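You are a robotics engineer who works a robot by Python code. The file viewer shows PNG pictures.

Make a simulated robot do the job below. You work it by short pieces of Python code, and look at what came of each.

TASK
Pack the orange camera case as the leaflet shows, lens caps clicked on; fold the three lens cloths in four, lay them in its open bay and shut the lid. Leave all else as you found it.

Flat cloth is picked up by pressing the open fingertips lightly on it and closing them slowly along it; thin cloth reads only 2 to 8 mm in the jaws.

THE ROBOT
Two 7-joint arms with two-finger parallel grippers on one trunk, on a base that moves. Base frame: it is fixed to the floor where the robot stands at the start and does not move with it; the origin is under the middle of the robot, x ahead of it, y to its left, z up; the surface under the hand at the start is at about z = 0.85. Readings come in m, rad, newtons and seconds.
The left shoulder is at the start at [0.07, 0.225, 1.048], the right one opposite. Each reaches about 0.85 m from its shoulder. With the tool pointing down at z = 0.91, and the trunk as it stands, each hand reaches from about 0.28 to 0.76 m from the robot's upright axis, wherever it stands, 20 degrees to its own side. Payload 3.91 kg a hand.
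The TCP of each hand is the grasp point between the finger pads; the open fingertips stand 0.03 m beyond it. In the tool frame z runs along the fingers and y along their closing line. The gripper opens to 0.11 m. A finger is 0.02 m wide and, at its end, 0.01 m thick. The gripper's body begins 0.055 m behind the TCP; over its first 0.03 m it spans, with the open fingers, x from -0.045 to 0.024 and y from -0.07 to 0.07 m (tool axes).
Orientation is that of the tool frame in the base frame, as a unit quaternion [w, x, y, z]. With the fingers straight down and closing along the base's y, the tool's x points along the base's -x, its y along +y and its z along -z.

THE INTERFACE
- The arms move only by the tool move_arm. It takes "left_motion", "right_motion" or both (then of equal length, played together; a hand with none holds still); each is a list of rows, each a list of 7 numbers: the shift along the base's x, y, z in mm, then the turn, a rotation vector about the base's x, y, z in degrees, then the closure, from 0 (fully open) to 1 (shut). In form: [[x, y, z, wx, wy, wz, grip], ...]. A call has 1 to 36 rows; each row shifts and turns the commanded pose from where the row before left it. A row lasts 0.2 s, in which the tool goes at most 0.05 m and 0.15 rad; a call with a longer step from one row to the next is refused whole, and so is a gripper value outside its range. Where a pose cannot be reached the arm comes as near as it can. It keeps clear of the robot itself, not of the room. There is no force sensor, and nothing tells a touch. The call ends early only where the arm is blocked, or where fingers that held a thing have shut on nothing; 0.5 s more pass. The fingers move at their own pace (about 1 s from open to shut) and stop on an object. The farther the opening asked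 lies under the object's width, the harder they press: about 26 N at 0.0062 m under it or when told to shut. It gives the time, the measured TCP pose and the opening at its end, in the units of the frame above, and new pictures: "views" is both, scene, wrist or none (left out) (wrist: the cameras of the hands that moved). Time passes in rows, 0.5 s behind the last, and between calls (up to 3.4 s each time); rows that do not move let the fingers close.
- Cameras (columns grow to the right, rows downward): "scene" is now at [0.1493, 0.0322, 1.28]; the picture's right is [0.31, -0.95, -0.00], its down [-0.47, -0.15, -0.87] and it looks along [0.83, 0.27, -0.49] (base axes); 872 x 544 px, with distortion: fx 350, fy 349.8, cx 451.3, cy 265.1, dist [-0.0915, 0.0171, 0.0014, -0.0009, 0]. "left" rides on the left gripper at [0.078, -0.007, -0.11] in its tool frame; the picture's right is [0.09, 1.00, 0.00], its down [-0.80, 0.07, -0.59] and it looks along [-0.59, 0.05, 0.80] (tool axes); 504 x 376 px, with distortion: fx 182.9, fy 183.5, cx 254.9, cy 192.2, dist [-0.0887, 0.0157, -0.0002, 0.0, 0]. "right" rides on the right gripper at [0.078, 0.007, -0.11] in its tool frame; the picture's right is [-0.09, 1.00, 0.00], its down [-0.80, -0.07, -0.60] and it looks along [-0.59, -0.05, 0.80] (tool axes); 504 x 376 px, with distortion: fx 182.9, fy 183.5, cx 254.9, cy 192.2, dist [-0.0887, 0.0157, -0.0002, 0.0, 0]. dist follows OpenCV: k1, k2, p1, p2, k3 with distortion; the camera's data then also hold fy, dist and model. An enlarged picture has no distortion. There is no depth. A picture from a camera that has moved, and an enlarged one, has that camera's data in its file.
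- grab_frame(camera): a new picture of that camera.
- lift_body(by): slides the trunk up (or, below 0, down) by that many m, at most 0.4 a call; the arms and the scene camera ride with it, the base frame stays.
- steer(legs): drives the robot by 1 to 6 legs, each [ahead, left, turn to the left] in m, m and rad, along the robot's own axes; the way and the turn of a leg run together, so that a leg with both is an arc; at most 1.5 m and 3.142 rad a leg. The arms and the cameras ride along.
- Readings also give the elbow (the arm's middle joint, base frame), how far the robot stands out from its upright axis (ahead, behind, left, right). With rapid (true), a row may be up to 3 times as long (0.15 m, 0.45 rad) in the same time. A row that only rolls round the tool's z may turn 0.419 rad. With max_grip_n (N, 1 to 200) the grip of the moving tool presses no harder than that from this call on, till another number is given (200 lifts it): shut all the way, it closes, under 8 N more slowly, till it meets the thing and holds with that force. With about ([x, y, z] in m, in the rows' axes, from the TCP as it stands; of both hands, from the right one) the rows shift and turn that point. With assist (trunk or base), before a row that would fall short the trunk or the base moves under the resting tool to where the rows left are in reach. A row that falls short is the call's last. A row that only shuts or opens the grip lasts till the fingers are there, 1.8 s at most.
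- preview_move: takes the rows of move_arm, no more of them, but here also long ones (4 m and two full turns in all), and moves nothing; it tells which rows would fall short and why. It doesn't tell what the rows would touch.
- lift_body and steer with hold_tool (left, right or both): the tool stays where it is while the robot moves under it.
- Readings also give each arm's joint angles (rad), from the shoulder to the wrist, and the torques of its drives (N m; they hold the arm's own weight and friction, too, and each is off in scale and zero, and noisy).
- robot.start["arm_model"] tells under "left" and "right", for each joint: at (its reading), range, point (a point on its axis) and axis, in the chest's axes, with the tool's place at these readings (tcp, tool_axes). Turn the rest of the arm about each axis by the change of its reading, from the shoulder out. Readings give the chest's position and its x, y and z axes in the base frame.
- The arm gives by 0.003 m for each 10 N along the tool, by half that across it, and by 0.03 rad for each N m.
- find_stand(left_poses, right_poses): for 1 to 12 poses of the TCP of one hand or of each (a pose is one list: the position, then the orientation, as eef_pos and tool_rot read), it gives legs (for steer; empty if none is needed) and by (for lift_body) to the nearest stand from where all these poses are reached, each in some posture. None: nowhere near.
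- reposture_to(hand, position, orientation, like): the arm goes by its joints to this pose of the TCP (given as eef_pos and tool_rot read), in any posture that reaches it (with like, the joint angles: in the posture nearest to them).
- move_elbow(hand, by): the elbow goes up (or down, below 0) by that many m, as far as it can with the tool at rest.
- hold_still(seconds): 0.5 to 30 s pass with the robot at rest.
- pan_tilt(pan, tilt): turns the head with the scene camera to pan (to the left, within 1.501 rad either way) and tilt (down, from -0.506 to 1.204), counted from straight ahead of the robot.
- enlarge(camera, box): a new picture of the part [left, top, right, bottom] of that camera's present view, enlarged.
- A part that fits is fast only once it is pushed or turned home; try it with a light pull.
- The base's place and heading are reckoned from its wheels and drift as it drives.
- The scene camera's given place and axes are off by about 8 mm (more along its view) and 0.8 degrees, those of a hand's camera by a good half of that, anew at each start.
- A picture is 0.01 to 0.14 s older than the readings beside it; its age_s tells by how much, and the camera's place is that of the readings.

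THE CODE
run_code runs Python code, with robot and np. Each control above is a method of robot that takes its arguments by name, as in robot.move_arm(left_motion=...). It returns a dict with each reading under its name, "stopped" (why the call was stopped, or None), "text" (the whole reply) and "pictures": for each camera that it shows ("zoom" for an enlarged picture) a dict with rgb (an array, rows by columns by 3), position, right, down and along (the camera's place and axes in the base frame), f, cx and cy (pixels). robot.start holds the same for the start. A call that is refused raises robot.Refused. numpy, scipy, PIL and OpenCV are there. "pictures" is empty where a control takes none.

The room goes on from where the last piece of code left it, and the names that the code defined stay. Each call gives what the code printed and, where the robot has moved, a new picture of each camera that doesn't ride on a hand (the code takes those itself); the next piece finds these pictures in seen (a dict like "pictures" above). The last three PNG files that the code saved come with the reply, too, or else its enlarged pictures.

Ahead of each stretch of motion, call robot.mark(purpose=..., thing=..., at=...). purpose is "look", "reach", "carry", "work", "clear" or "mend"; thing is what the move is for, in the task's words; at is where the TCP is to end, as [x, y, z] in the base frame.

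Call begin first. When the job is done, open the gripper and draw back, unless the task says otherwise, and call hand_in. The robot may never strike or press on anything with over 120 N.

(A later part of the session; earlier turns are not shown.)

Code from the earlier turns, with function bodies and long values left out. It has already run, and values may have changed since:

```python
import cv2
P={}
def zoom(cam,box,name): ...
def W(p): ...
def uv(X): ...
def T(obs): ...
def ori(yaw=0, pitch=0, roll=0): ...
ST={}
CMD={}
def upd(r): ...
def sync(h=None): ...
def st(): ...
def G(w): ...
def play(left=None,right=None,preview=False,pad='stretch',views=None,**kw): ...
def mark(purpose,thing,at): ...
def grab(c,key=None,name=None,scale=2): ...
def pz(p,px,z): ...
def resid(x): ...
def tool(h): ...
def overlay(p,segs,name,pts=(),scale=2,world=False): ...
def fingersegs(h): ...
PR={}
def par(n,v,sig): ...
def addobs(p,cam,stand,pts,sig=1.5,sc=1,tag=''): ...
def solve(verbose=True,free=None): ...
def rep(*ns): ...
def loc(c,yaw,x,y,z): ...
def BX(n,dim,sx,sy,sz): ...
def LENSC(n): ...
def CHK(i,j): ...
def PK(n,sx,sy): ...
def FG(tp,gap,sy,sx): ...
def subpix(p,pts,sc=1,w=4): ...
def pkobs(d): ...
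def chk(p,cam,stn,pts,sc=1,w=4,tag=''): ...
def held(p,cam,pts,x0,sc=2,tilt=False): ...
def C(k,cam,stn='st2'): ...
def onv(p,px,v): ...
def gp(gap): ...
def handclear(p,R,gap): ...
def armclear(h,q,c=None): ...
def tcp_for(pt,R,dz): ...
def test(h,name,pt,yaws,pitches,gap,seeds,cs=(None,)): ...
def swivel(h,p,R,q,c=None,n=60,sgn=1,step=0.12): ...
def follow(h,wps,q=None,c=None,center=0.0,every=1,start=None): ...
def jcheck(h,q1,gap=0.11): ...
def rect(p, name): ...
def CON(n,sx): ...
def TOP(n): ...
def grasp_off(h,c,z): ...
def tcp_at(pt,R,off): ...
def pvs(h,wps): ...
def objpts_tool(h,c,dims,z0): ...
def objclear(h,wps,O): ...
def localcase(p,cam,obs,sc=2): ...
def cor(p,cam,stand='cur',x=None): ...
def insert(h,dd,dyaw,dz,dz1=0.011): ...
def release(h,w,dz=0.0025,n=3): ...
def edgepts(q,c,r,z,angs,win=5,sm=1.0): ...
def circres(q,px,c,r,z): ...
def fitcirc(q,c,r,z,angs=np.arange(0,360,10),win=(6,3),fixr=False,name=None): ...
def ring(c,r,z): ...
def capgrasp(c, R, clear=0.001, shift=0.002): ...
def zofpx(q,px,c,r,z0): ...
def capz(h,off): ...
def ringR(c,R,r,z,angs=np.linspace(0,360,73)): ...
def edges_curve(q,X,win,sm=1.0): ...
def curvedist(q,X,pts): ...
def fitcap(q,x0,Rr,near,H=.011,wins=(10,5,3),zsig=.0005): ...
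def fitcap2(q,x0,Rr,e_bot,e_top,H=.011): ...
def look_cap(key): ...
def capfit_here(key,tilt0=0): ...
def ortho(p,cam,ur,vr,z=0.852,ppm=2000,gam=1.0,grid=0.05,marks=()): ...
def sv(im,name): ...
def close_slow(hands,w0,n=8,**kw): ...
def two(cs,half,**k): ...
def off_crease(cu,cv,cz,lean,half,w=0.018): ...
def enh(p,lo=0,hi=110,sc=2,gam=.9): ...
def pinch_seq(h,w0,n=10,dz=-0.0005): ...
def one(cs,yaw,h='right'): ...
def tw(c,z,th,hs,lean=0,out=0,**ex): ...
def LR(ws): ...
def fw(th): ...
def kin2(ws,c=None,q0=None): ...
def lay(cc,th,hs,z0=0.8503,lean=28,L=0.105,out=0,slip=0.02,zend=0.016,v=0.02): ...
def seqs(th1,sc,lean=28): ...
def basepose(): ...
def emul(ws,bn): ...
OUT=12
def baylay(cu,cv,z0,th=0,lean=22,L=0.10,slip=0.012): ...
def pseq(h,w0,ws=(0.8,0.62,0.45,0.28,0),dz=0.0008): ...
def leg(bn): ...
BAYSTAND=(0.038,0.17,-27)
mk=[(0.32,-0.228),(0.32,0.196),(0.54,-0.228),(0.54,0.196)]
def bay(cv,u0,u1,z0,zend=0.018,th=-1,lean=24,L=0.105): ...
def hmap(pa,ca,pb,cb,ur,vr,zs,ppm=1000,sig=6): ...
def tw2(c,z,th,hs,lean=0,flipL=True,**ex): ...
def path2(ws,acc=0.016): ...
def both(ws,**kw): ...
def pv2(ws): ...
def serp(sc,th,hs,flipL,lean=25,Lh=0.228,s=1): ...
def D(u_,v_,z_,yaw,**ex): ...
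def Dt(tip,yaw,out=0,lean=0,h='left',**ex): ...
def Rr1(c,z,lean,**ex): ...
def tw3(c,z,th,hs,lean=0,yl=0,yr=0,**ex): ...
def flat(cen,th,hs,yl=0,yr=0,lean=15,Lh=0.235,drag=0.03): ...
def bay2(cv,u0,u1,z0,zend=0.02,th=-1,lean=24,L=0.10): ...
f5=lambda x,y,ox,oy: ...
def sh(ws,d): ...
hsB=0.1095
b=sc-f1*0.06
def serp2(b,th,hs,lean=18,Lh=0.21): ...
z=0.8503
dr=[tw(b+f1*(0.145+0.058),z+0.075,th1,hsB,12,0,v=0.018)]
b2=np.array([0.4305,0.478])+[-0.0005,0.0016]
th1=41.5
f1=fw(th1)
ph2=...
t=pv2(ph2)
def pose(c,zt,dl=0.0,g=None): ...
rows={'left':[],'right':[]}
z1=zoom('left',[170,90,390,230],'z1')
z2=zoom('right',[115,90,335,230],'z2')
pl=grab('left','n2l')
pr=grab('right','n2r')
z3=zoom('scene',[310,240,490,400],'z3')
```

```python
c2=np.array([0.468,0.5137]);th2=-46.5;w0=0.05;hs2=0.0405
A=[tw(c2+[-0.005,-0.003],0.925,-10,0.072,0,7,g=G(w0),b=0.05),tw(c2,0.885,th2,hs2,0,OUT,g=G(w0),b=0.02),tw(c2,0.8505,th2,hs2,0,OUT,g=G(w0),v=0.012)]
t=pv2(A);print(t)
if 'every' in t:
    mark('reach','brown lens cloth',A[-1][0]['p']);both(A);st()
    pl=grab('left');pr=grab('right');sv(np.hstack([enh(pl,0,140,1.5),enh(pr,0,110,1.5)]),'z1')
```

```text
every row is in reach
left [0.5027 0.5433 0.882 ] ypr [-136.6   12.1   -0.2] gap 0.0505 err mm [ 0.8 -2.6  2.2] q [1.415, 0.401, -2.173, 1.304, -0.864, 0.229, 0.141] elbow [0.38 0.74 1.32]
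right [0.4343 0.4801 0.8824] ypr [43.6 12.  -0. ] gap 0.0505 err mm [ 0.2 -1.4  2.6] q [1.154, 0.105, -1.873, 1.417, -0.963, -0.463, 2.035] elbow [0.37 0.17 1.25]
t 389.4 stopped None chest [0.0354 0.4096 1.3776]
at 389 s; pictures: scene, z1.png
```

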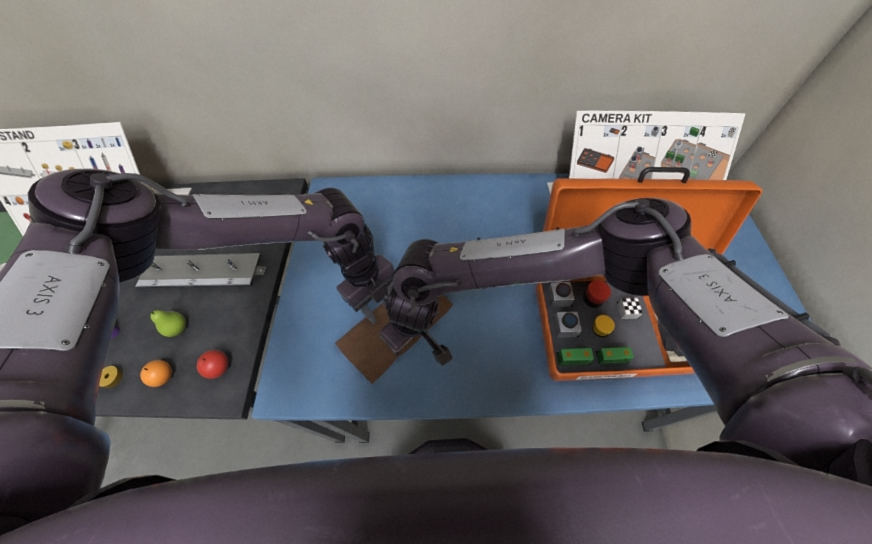

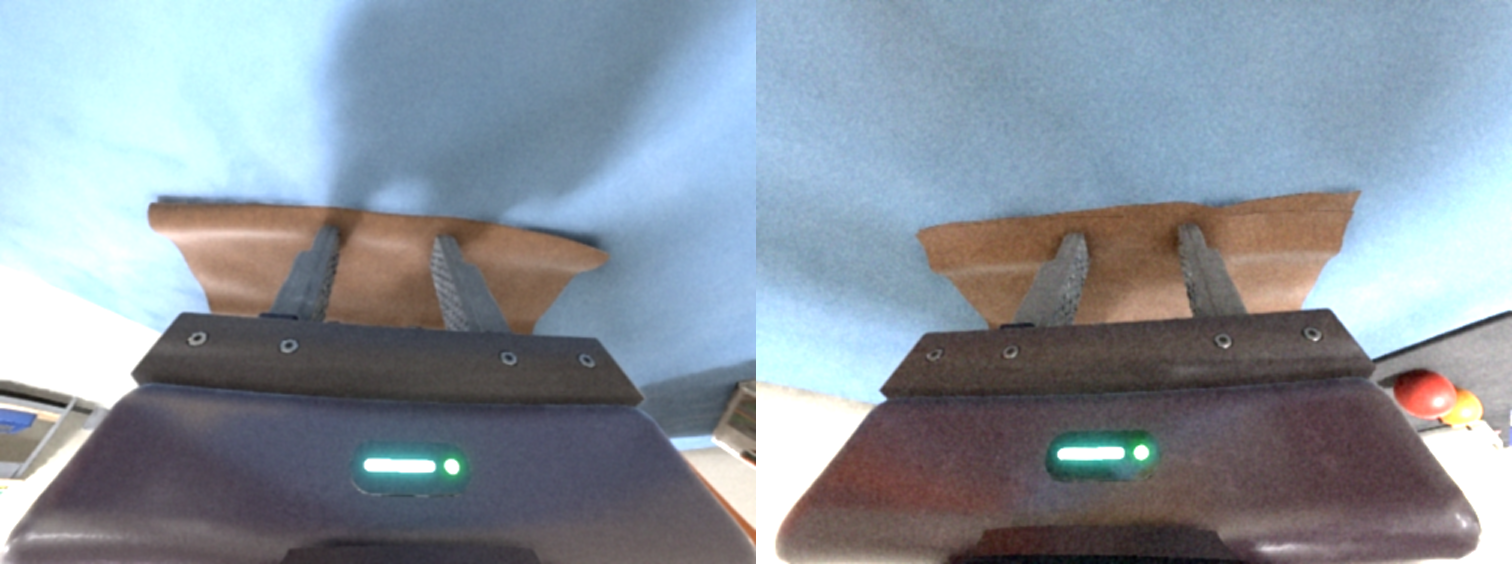

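```python
mark('work','brown lens cloth',uv(CMD['left'][0]))
play(left=pseq('left',w0,dz=0.0003),right=pseq('right',w0,dz=0.0003),max_grip_n=16);st()
z1=zoom('left',[110,110,400,220],'z1');z2=zoom('right',[100,110,400,220],'z2');sv(enh(z1,0,130,2.5),'z1');sv(enh(z2,0,100,2.5),'z2')
```

```text
left [0.5029 0.5431 0.882 ] ypr [-136.8   12.2   -0.1] gap 0.003 err mm [ 1.  -2.8  1.9] q [1.414, 0.4, -2.171, 1.3, -0.866, 0.232, 0.138] elbow [0.38 0.74 1.32]
right [0.4344 0.4802 0.8825] ypr [43.6 12.3  0.1] gap 0.003 err mm [ 0.3 -1.4  2.4] q [1.154, 0.112, -1.871, 1.422, -0.958, -0.466, 2.03] elbow [0.37 0.17 1.25]
t 393.0 stopped None chest [0.0355 0.4099 1.3774]
at 393 s; pictures: scene, z1.png, z2.png
```

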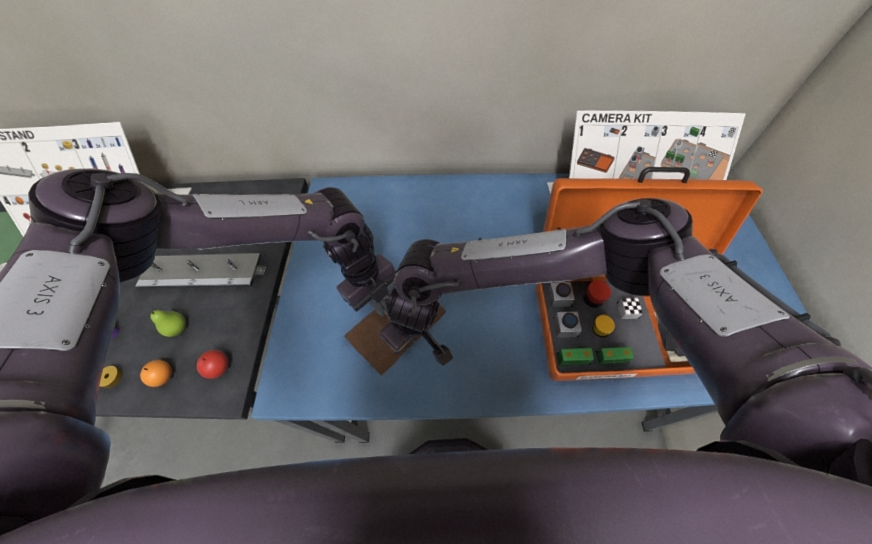

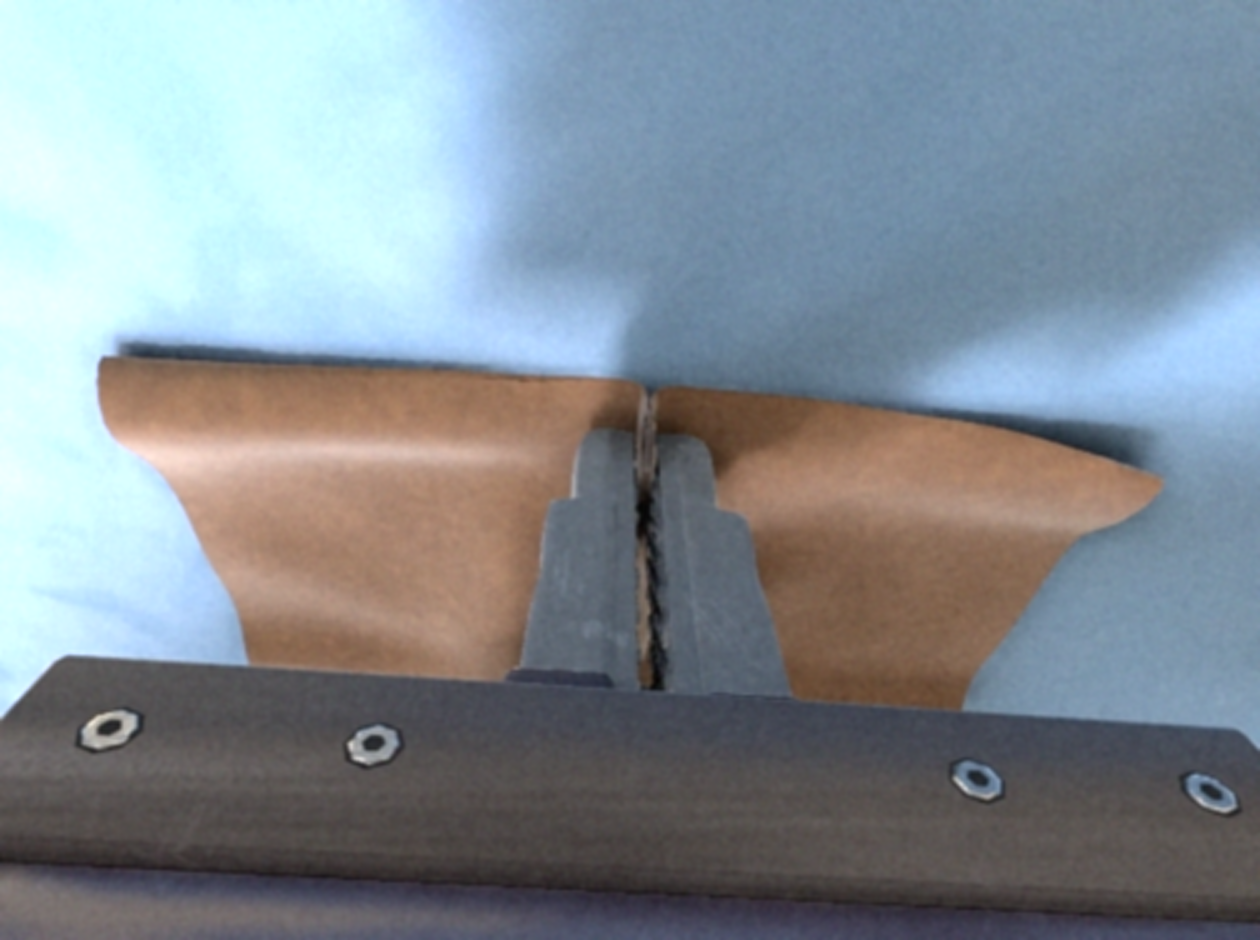

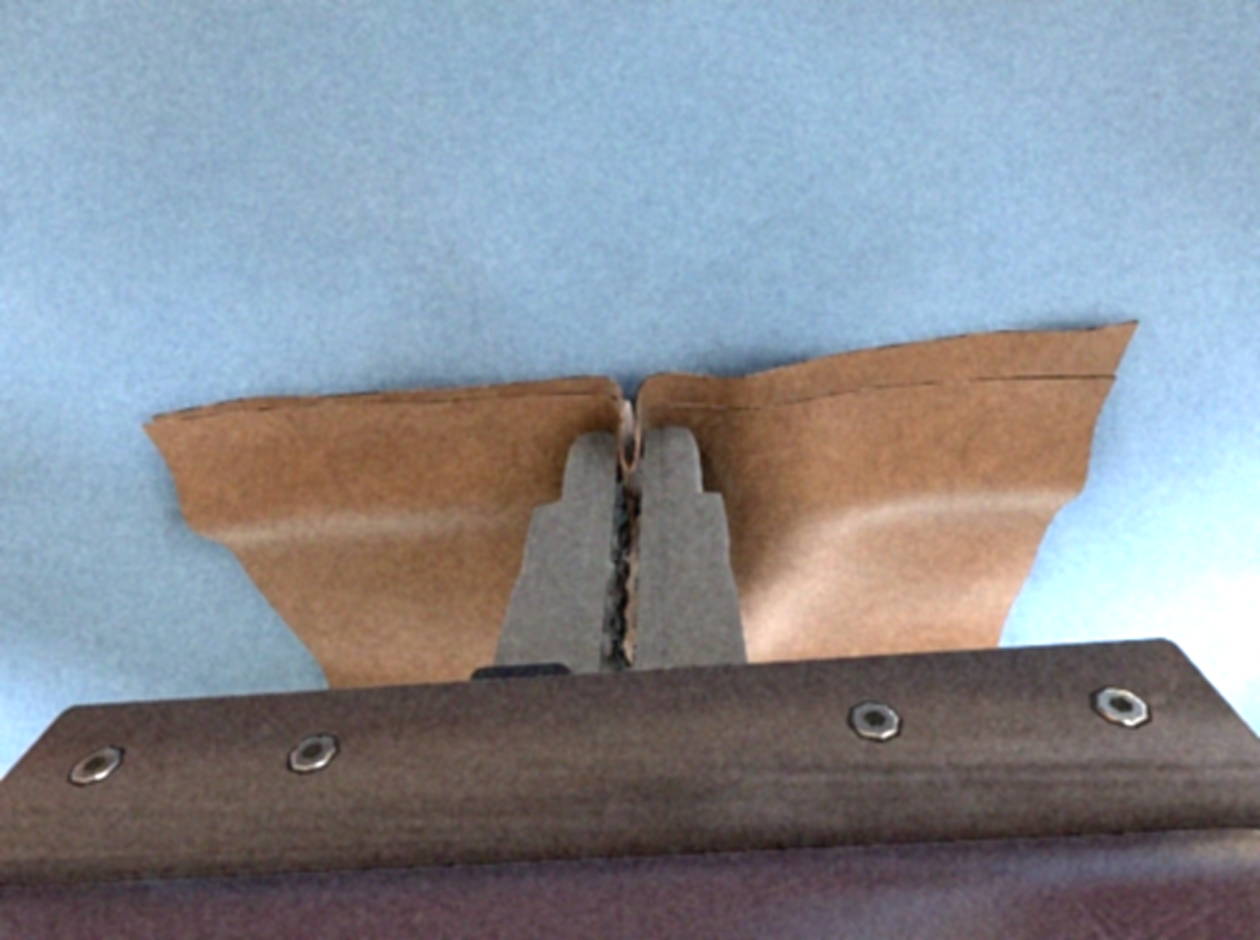

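```python
up=[tw(c2,0.97,th2+4,hs2+0.0005,0,OUT,v=0.025,b=0.05),tw((0.425,0.435),1.07,5,hs2+0.001,0,OUT,v=0.033)]
t=pv2(up);print(t)
if 'every' in t:
    mark('carry','brown lens cloth',up[-1][0]['p']);both(up);st()
    z1=zoom('left',[190,80,330,190],'z1');z2=zoom('right',[180,80,320,190],'z2');sv(np.hstack([enh(z1,0,130,1.5),enh(z2,0,100,1.5)]),'z1')
    z3=zoom('scene',[370,270,490,370],'z3');sv(enh(z3,0,130,1.2),'z3')
    if 0.002<ST['left_finger_gap']<0.005 and 0.002<ST['right_finger_gap']<0.005:
        mark('carry','brown lens cloth',(0.41,0.06,1.10))
        r=robot.steer(legs=[leg(BAYSTAND)]);upd(r);sync();print(r['stopped'],basepose());st()
        p=grab('scene','d2');sv(np.hstack([ortho(p,'scene',(0.27,0.60),(-0.28,0.24),z=0.90,ppm=1800,gam=.8,marks=mk)]),'z2')
```

```text
every row is in reach
left [0.422  0.4802 1.0986] ypr [-85.2  12.2  -0.1] gap 0.003 err mm [ 1.1 -2.3 -0.7] q [1.714, 0.677, -1.805, 2.101, -1.178, 0.038, 1.497] elbow [0.34 0.81 1.41]
right [0.4295 0.3851 1.0989] ypr [94.9 12.1  0.2] gap 0.003 err mm [ 0.3 -2.3 -0.4] q [1.651, 0.525, -1.73, 1.977, -1.229, 0.059, 1.372] elbow [0.37 0.05 1.4 ]
t 396.5 stopped None chest [0.0363 0.4094 1.3792]
None [  0.0385   0.1701 -27.2663]
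left [0.4185 0.0535 1.0992] ypr [-112.5   12.1   -0.1] gap 0.003 err mm [0. 0. 0.] q [1.716, 0.675, -1.803, 2.101, -1.182, 0.04, 1.501] elbow [0.5  0.38 1.41]
right [ 0.3814 -0.0344  1.0989] ypr [67.5 12.3  0.2] gap 0.003 err mm [0. 0. 0.] q [1.653, 0.527, -1.728, 1.979, -1.229, 0.059, 1.374] elbow [ 0.18 -0.3   1.4 ]
t 399.6 stopped None chest [0.0436 0.1678 1.3789]
at 400 s; pictures: scene, z1.png, z3.png, z2.png
```

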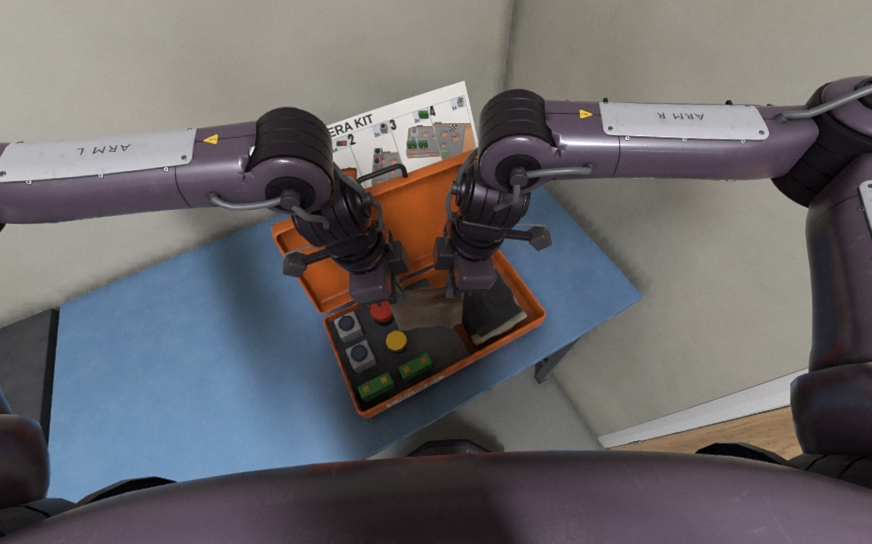

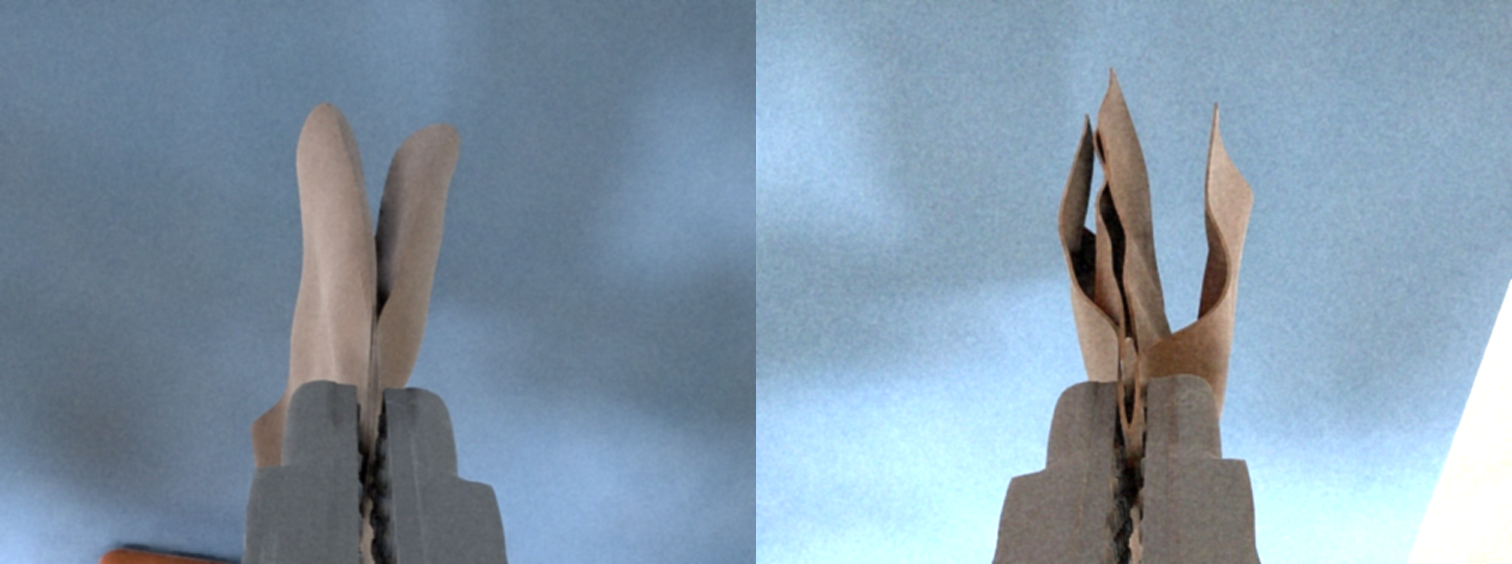

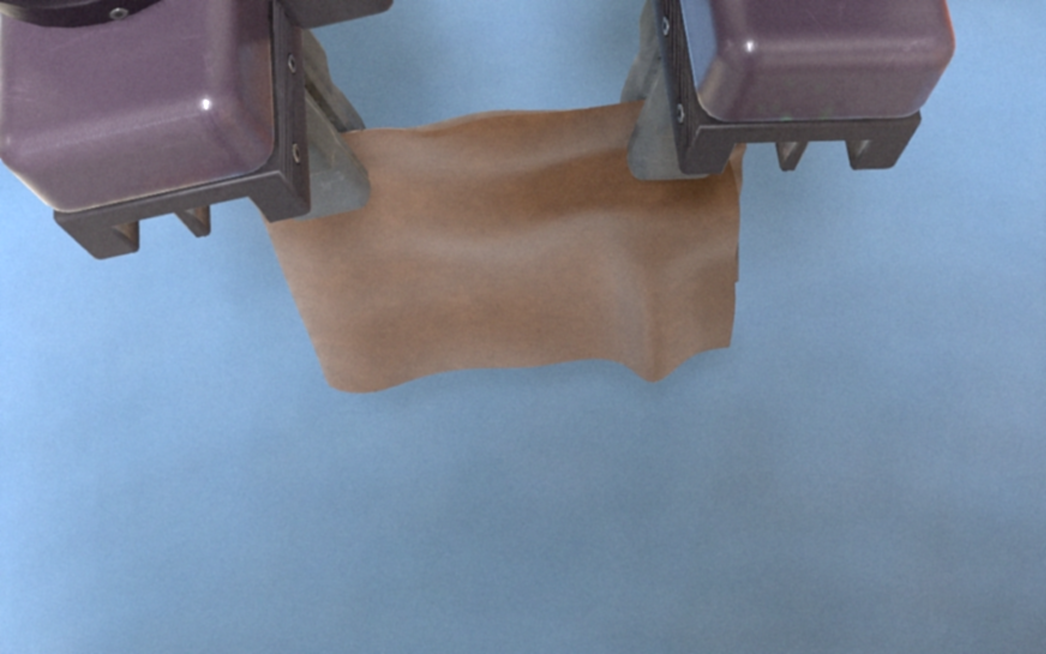

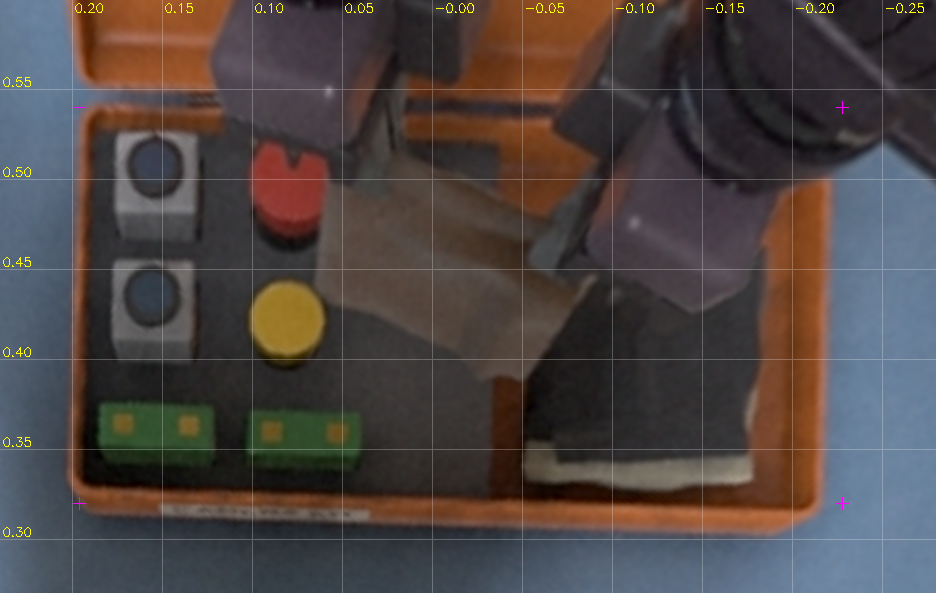

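```python
hs2=0.0415;cv=-0.128
bl=[tw((0.492,cv+0.005),1.035,-1,hs2,9,OUT,v=0.035,b=0.03),tw((0.502,cv),0.975,-1,hs2,12,OUT,v=0.022,b=0.012),tw((0.474,cv),0.96,-1,hs2,16,OUT,v=0.018),tw((0.433,cv),0.932,-1,hs2,22,OUT,v=0.018),tw((0.40,cv),0.908,-1,hs2,27,OUT,v=0.018),tw((0.385,cv),0.897,-1,hs2,27,OUT,v=0.018)]
for w in bl: print([handclear(d['p']+[0.004,-0.004,0],d['R'],0.012).round(3) for d in w])
t=pv2(bl);print(t[:200])
if 'every' in t:
    mark('carry','brown lens cloth',bl[-1][0]['p']);both(bl);st()
    z1=zoom('left',[170,80,370,230],'z1');z2=zoom('right',[140,80,340,230],'z2');sv(enh(z1,0,130,2),'z1');sv(enh(z2,0,110,2),'z2')
```

```text
[array([0.047, 0.24 , 0.138, 0.387]), array([0.05 , 0.242, 0.139, 0.202])]
[array([0.05 , 0.2  , 0.079, 0.382]), array([0.031, 0.201, 0.079, 0.198])]
[array([0.074, 0.216, 0.078, 0.382]), array([0.061, 0.218, 0.07 , 0.198])]
[array([0.096, 0.242, 0.081, 0.383]), array([0.098, 0.244, 0.051, 0.198])]
[array([0.124, 0.268, 0.048, 0.383]), array([0.126, 0.27 , 0.044, 0.198])]
[array([0.139, 0.28 , 0.035, 0.383]), array([0.141, 0.282, 0.034, 0.198])]
every row is in reach
left [ 0.3732 -0.0787  0.9236] ypr [-96.6  10.7  27.2] gap 0.003 err mm [0.7 1.3 0.5] q [1.325, -0.101, -2.066, 1.52, -1.134, -0.735, 2.054] elbow [0.44 0.17 1.3 ]
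right [ 0.371  -0.1737  0.9238] ypr [ 94.4  10.4 -27.6] gap 0.003 err mm [0.1 1.8 0.7] q [1.316, 0.951, -2.059, 1.847, -0.393, -0.253, 0.166] elbow [ 0.05 -0.35  1.32]
t 404.5 stopped None chest [0.0427 0.1672 1.3787]
at 405 s; pictures: scene, z1.png, z2.png
```

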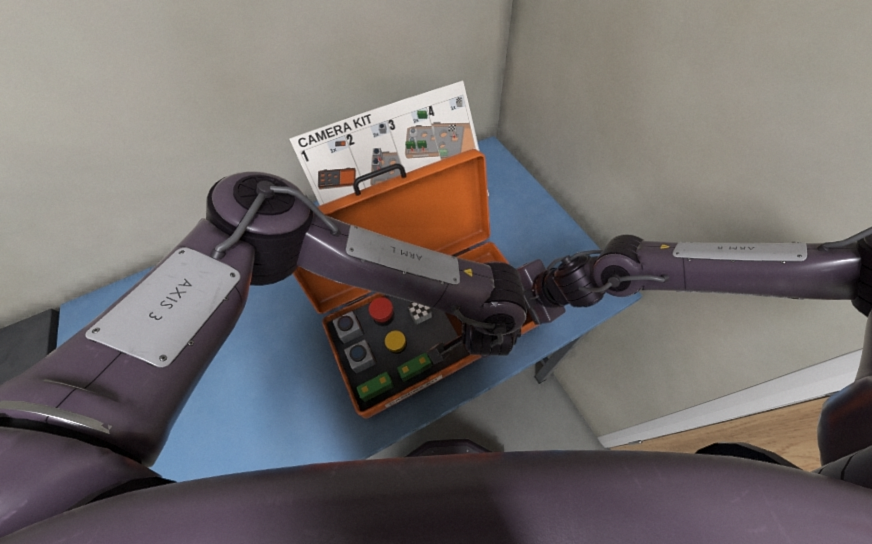

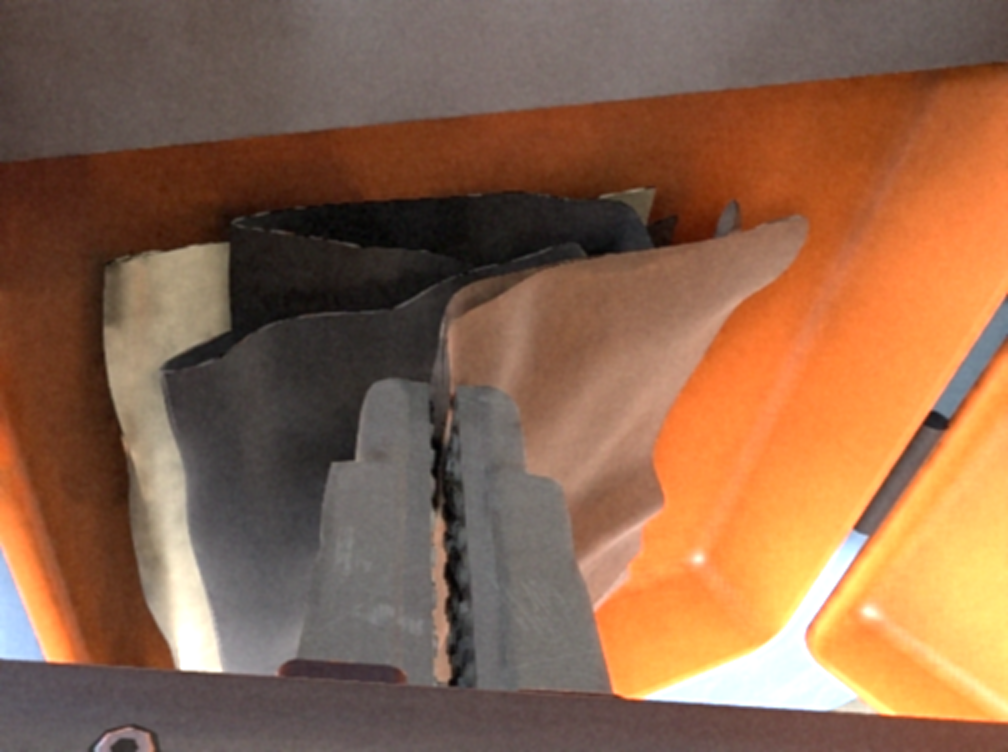

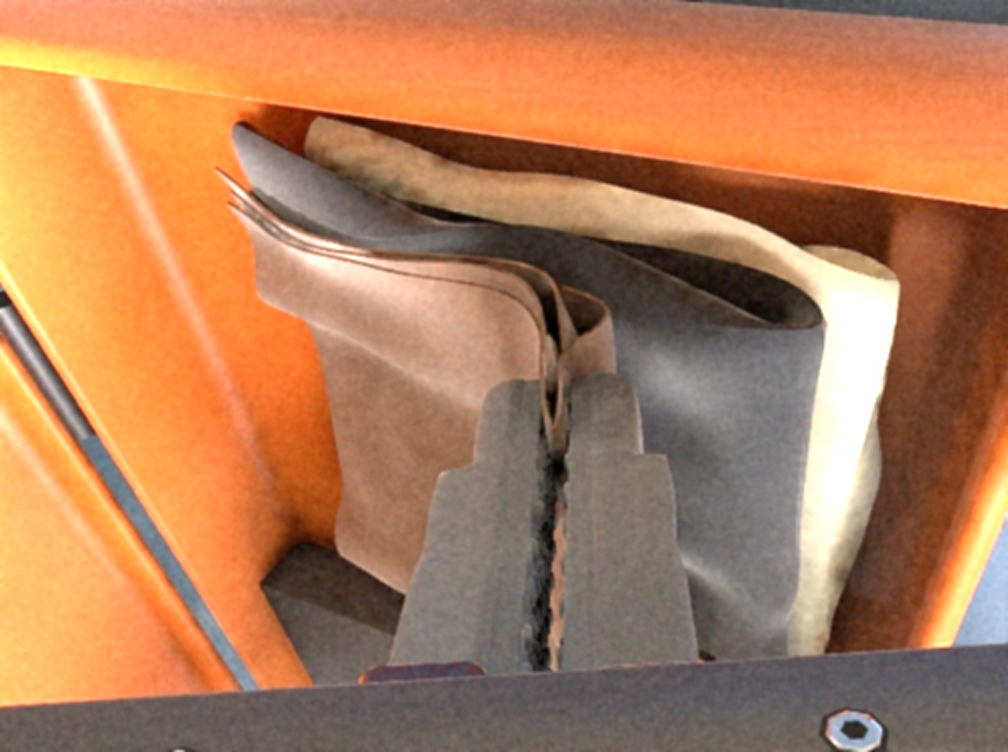

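```python
mark('clear','brown lens cloth',(0.39,0.10,1.04))
play(left=[(CMD['left'][0]+[0,0,-0.002],CMD['left'][1],G(0.016))]*2,right=[(CMD['right'][0]+[0,0,-0.002],CMD['right'][1],G(0.016))]*2)
w1=tw((0.366,cv),0.93,-1,hs2,21,OUT,v=0.018,b=0.012)
both([w1,[dict(p=[0.372,-0.05,1.01],R=ori(-100,6),b=0.04),dict(p=[0.36,-0.18,1.0],R=ori(85,8),b=0.04)],[dict(p=[0.39,0.10,1.04],R=ori(-110),g=G(0.04)),dict(p=[0.33,-0.19,1.04],R=ori(70,4),g=G(0.04))]]);st()
za=zoom('scene',[440,255,545,350],'z1');zb=zoom('right',[150,105,290,210],'z2')
sv(enh(za,0,150,1.5),'z1');sv(enh(zb,0,90,2),'z2')
```

```text
left [0.3904 0.1018 1.04  ] ypr [-110.2   -0.     0.2] gap 0.0388 err mm [0.4 1.8 0. ] q [1.688, 0.557, -1.96, 2.155, -1.243, -0.101, 1.684] elbow [0.5  0.35 1.4 ]
right [ 0.3303 -0.1878  1.0406] ypr [70.1  4.   0.1] gap 0.041 err mm [0.3 2.2 0.6] q [1.656, 0.859, -1.918, 1.96, -1.23, -0.016, 0.956] elbow [ 0.09 -0.35  1.39]
t 408.4 stopped None chest [0.0435 0.1686 1.3762]
at 408 s; pictures: scene, z1.png, z2.png
```

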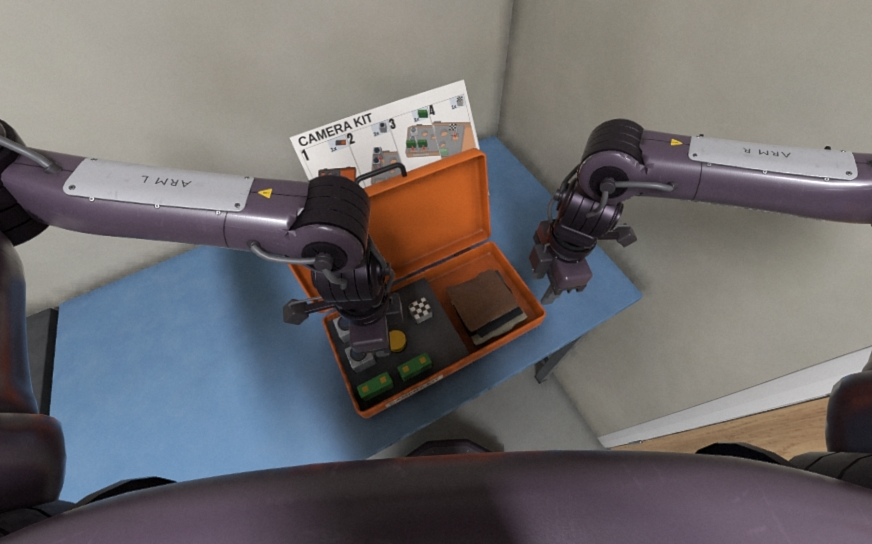

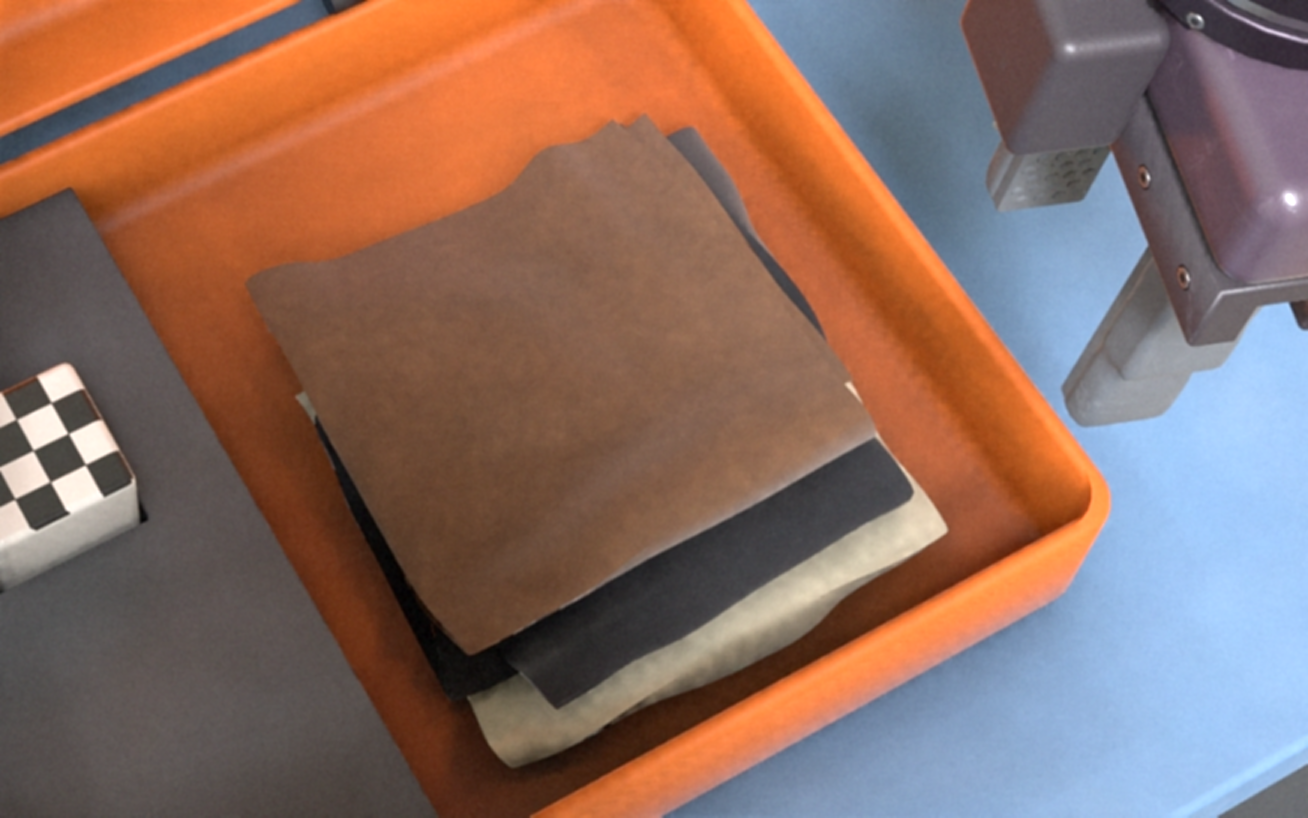

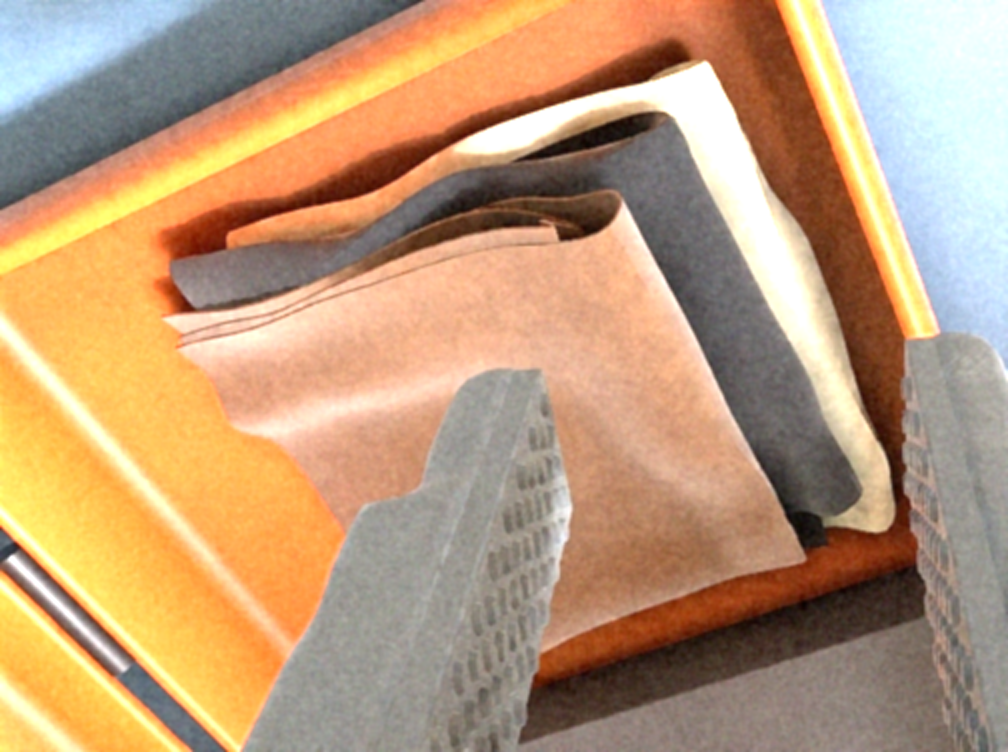

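```python
qa=cor(za,'scene');qb=cor(zb,'right')
print(T([(qa,(877/1.5,436/1.5)),(qb,(620/2,195/2))]),T([(qa,(470/1.5,655/1.5)),(qb,(805/2,560/2))]))
zh=zoom('scene',[345,150,425,205],'z1');sv(enh(zh,0,170,1.5),'z1')
zl=zoom('scene',[400,135,510,290],'z2');sv(enh(zl,0,170,1.5),'z2')
a=P['e0']['rgb'];p_=P['k2'];sv(cv2.resize(P['e0']['rgb'][150:200,625:710],None,fx=12,fy=12,interpolation=cv2.INTER_CUBIC),'z3')
print([k for k in PR.keys()])
```

```text
(array([ 0.3605, -0.1793,  0.892 ]), [0.0007, 0.0007]) (array([ 0.3682, -0.0659,  0.8741]), [0.0006, 0.0006])
['c_scene', 'c_left', 'c_right', 'st0', 'st1', 'st2', 'tz', 'fing', 'cam1', 'cam2', 'dcam', 'cube', 'dcube', 'batA', 'batB', 'dbat', 'case', 'p_camB', 'p_camF', 'p_cube', 'p_batL', 'p_batR', 'dcon', 'rlens', 'rcap', 'st3', 'st4']
at 408 s; pictures: z1.png, z2.png, z3.png
```

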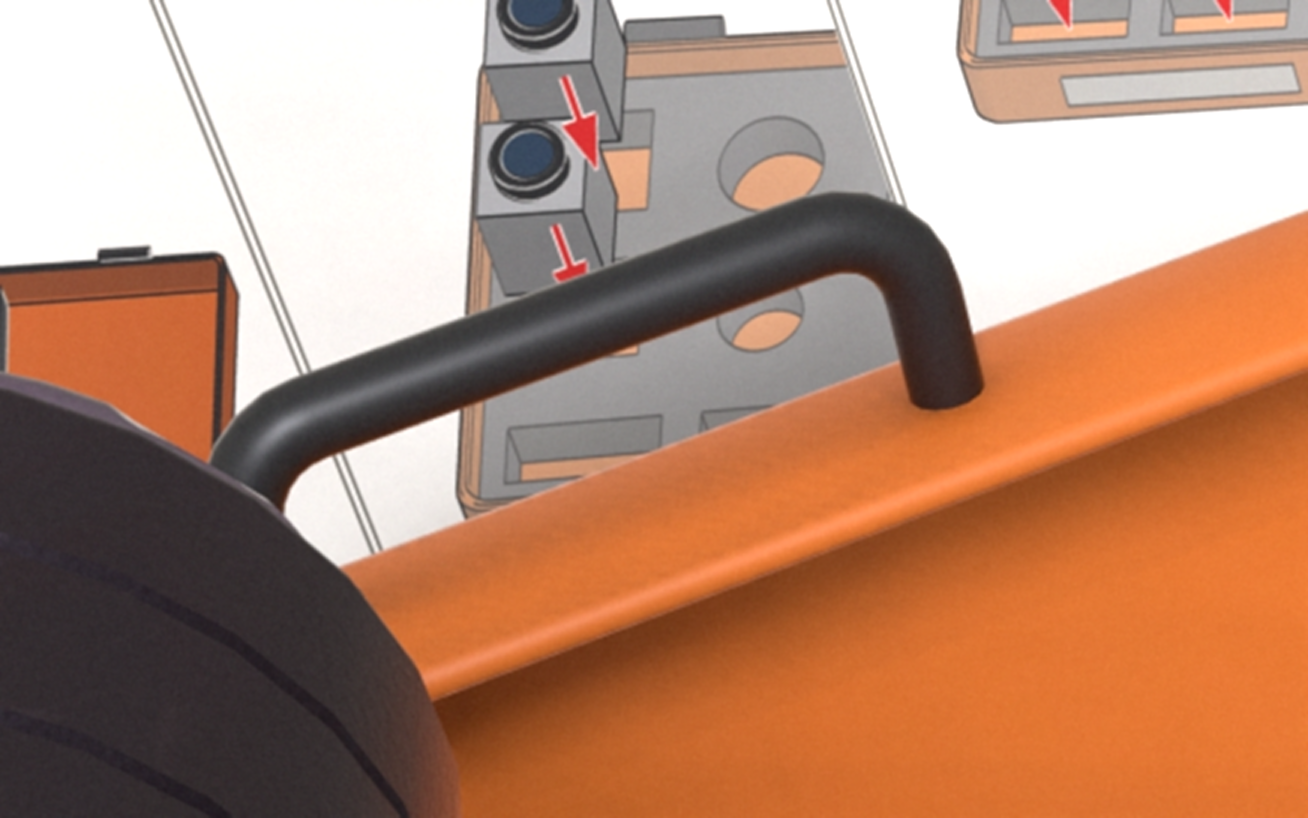

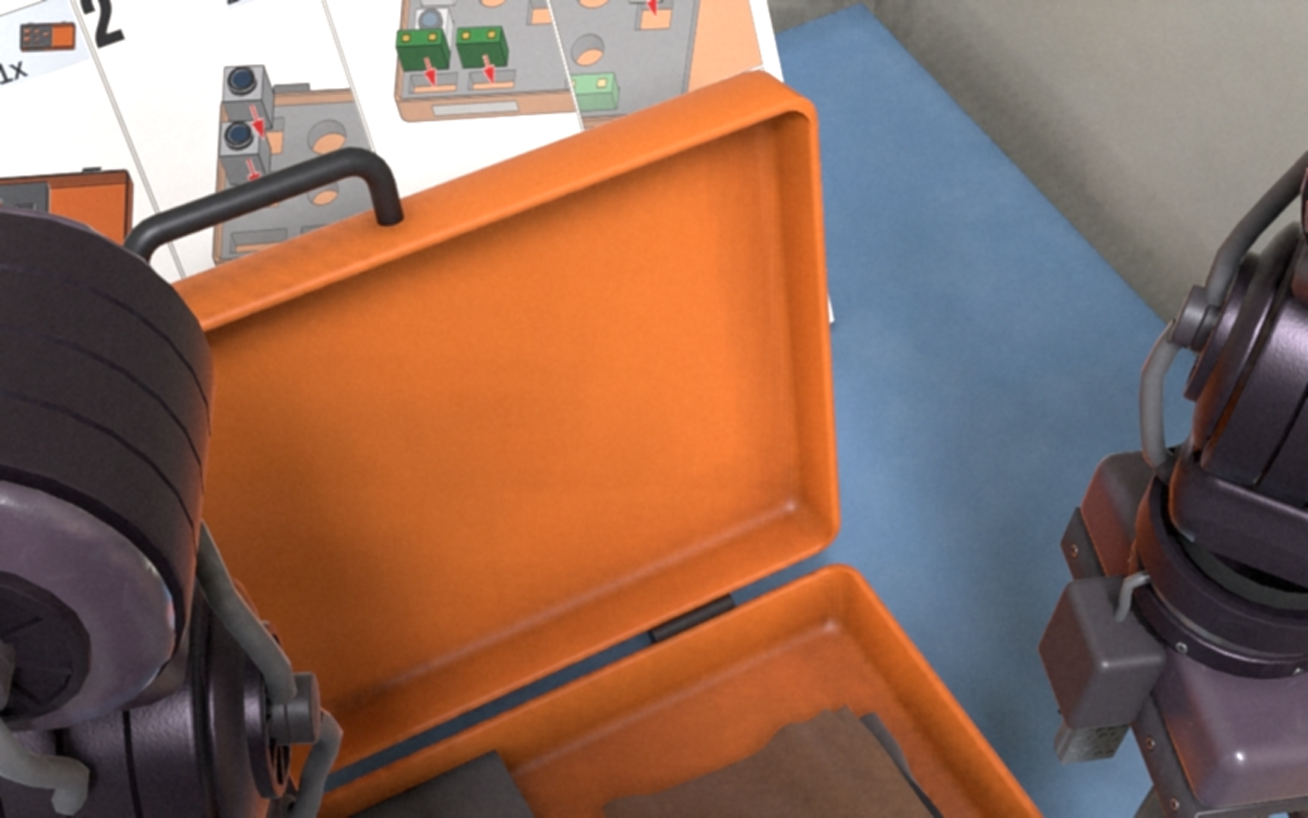

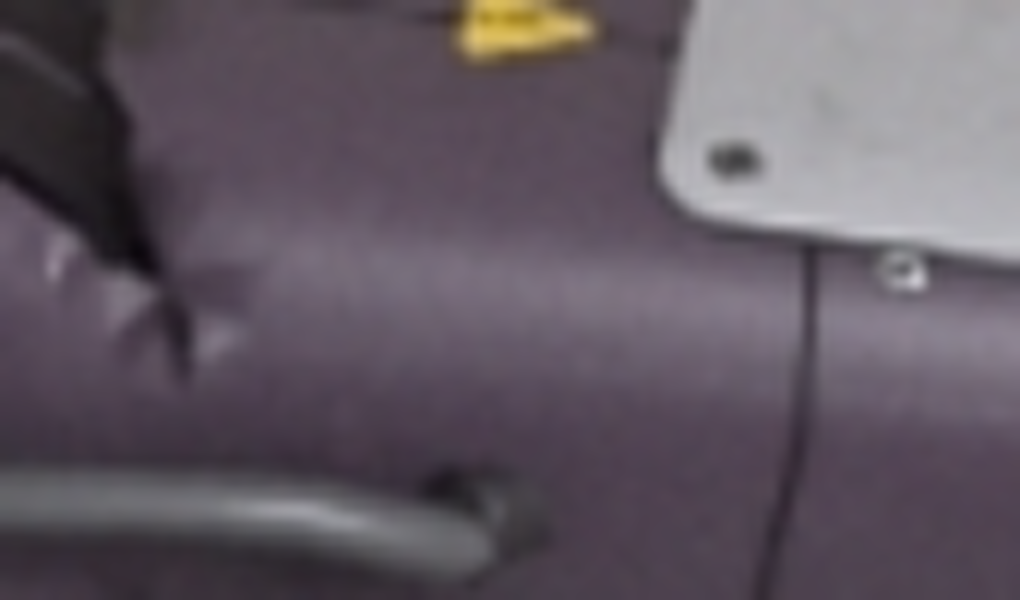

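```python
box=(660,158,735,198);im=P['c2']['rgb'][box[1]:box[3],box[0]:box[2]];sv(cv2.resize(im,None,fx=14,fy=14,interpolation=cv2.INTER_CUBIC),'z1')
qh=cor(zh,'scene');ql=cor(zl,'scene')
for zz in(1.13,1.14,1.15): print(zz,pz(qh,(560/1.5,325/1.5),zz).round(4))
print('hinge',pz(ql,(690/1.5,618/1.5),0.90).round(4),pz(ql,(690/1.5,618/1.5),0.897).round(4))
```

```text
1.13 [ 0.6287 -0.0185  1.13  ]
1.14 [ 0.6179 -0.0157  1.14  ]
1.15 [ 0.6072 -0.0128  1.15  ]
hinge [ 0.5349 -0.1438  0.9   ] [ 0.5366 -0.145   0.897 ]
at 408 s; pictures: z1.png
```

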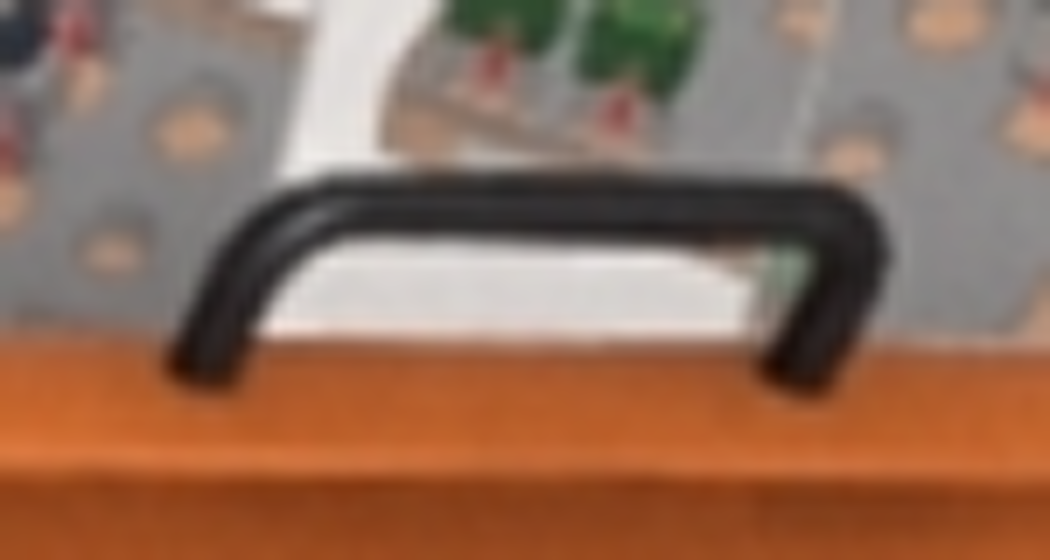

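```python
q0=cor(P['c2'],'scene');pnow=grab('scene','f0');qn=cor(pnow,'scene')
# drift between the two stands from the batteries' contacts and the lens caps
def find(p,q,X,zz): return pz(q,X,zz)
sv(np.hstack([ortho(P['c0'],'scene',(0.30,0.56),(-0.25,0.22),z=0.90,ppm=1600,gam=.8),ortho(pnow,'scene',(0.30,0.56),(-0.25,0.22),z=0.90,ppm=1600,gam=.8)]),'z1')
g14=lambda x,y:(660+(x+.5)/14-.5,158+(y+.5)/14-.5)
for dv in(0.004,0.007):
    qq=dict(q0);qq['position']=q0['position']+W([0,dv,0])
    print(dv,'post',T([(qh,(946/1.5,388/1.5)),(qq,g14(797,372))]),'corner',T([(qh,(905/1.5,205/1.5)),(qq,g14(875,212))]))
```

```text
0.004 post (array([ 0.6153, -0.0619,  1.1117]), [0.0015, 0.0015]) corner (array([ 0.624 , -0.0634,  1.1339]), [0.0012, 0.0012])
0.007 post (array([ 0.6188, -0.0632,  1.1081]), [0.0015, 0.0015]) corner (array([ 0.6276, -0.0648,  1.1304]), [0.0011, 0.0011])
at 408 s; pictures: z1.png
```

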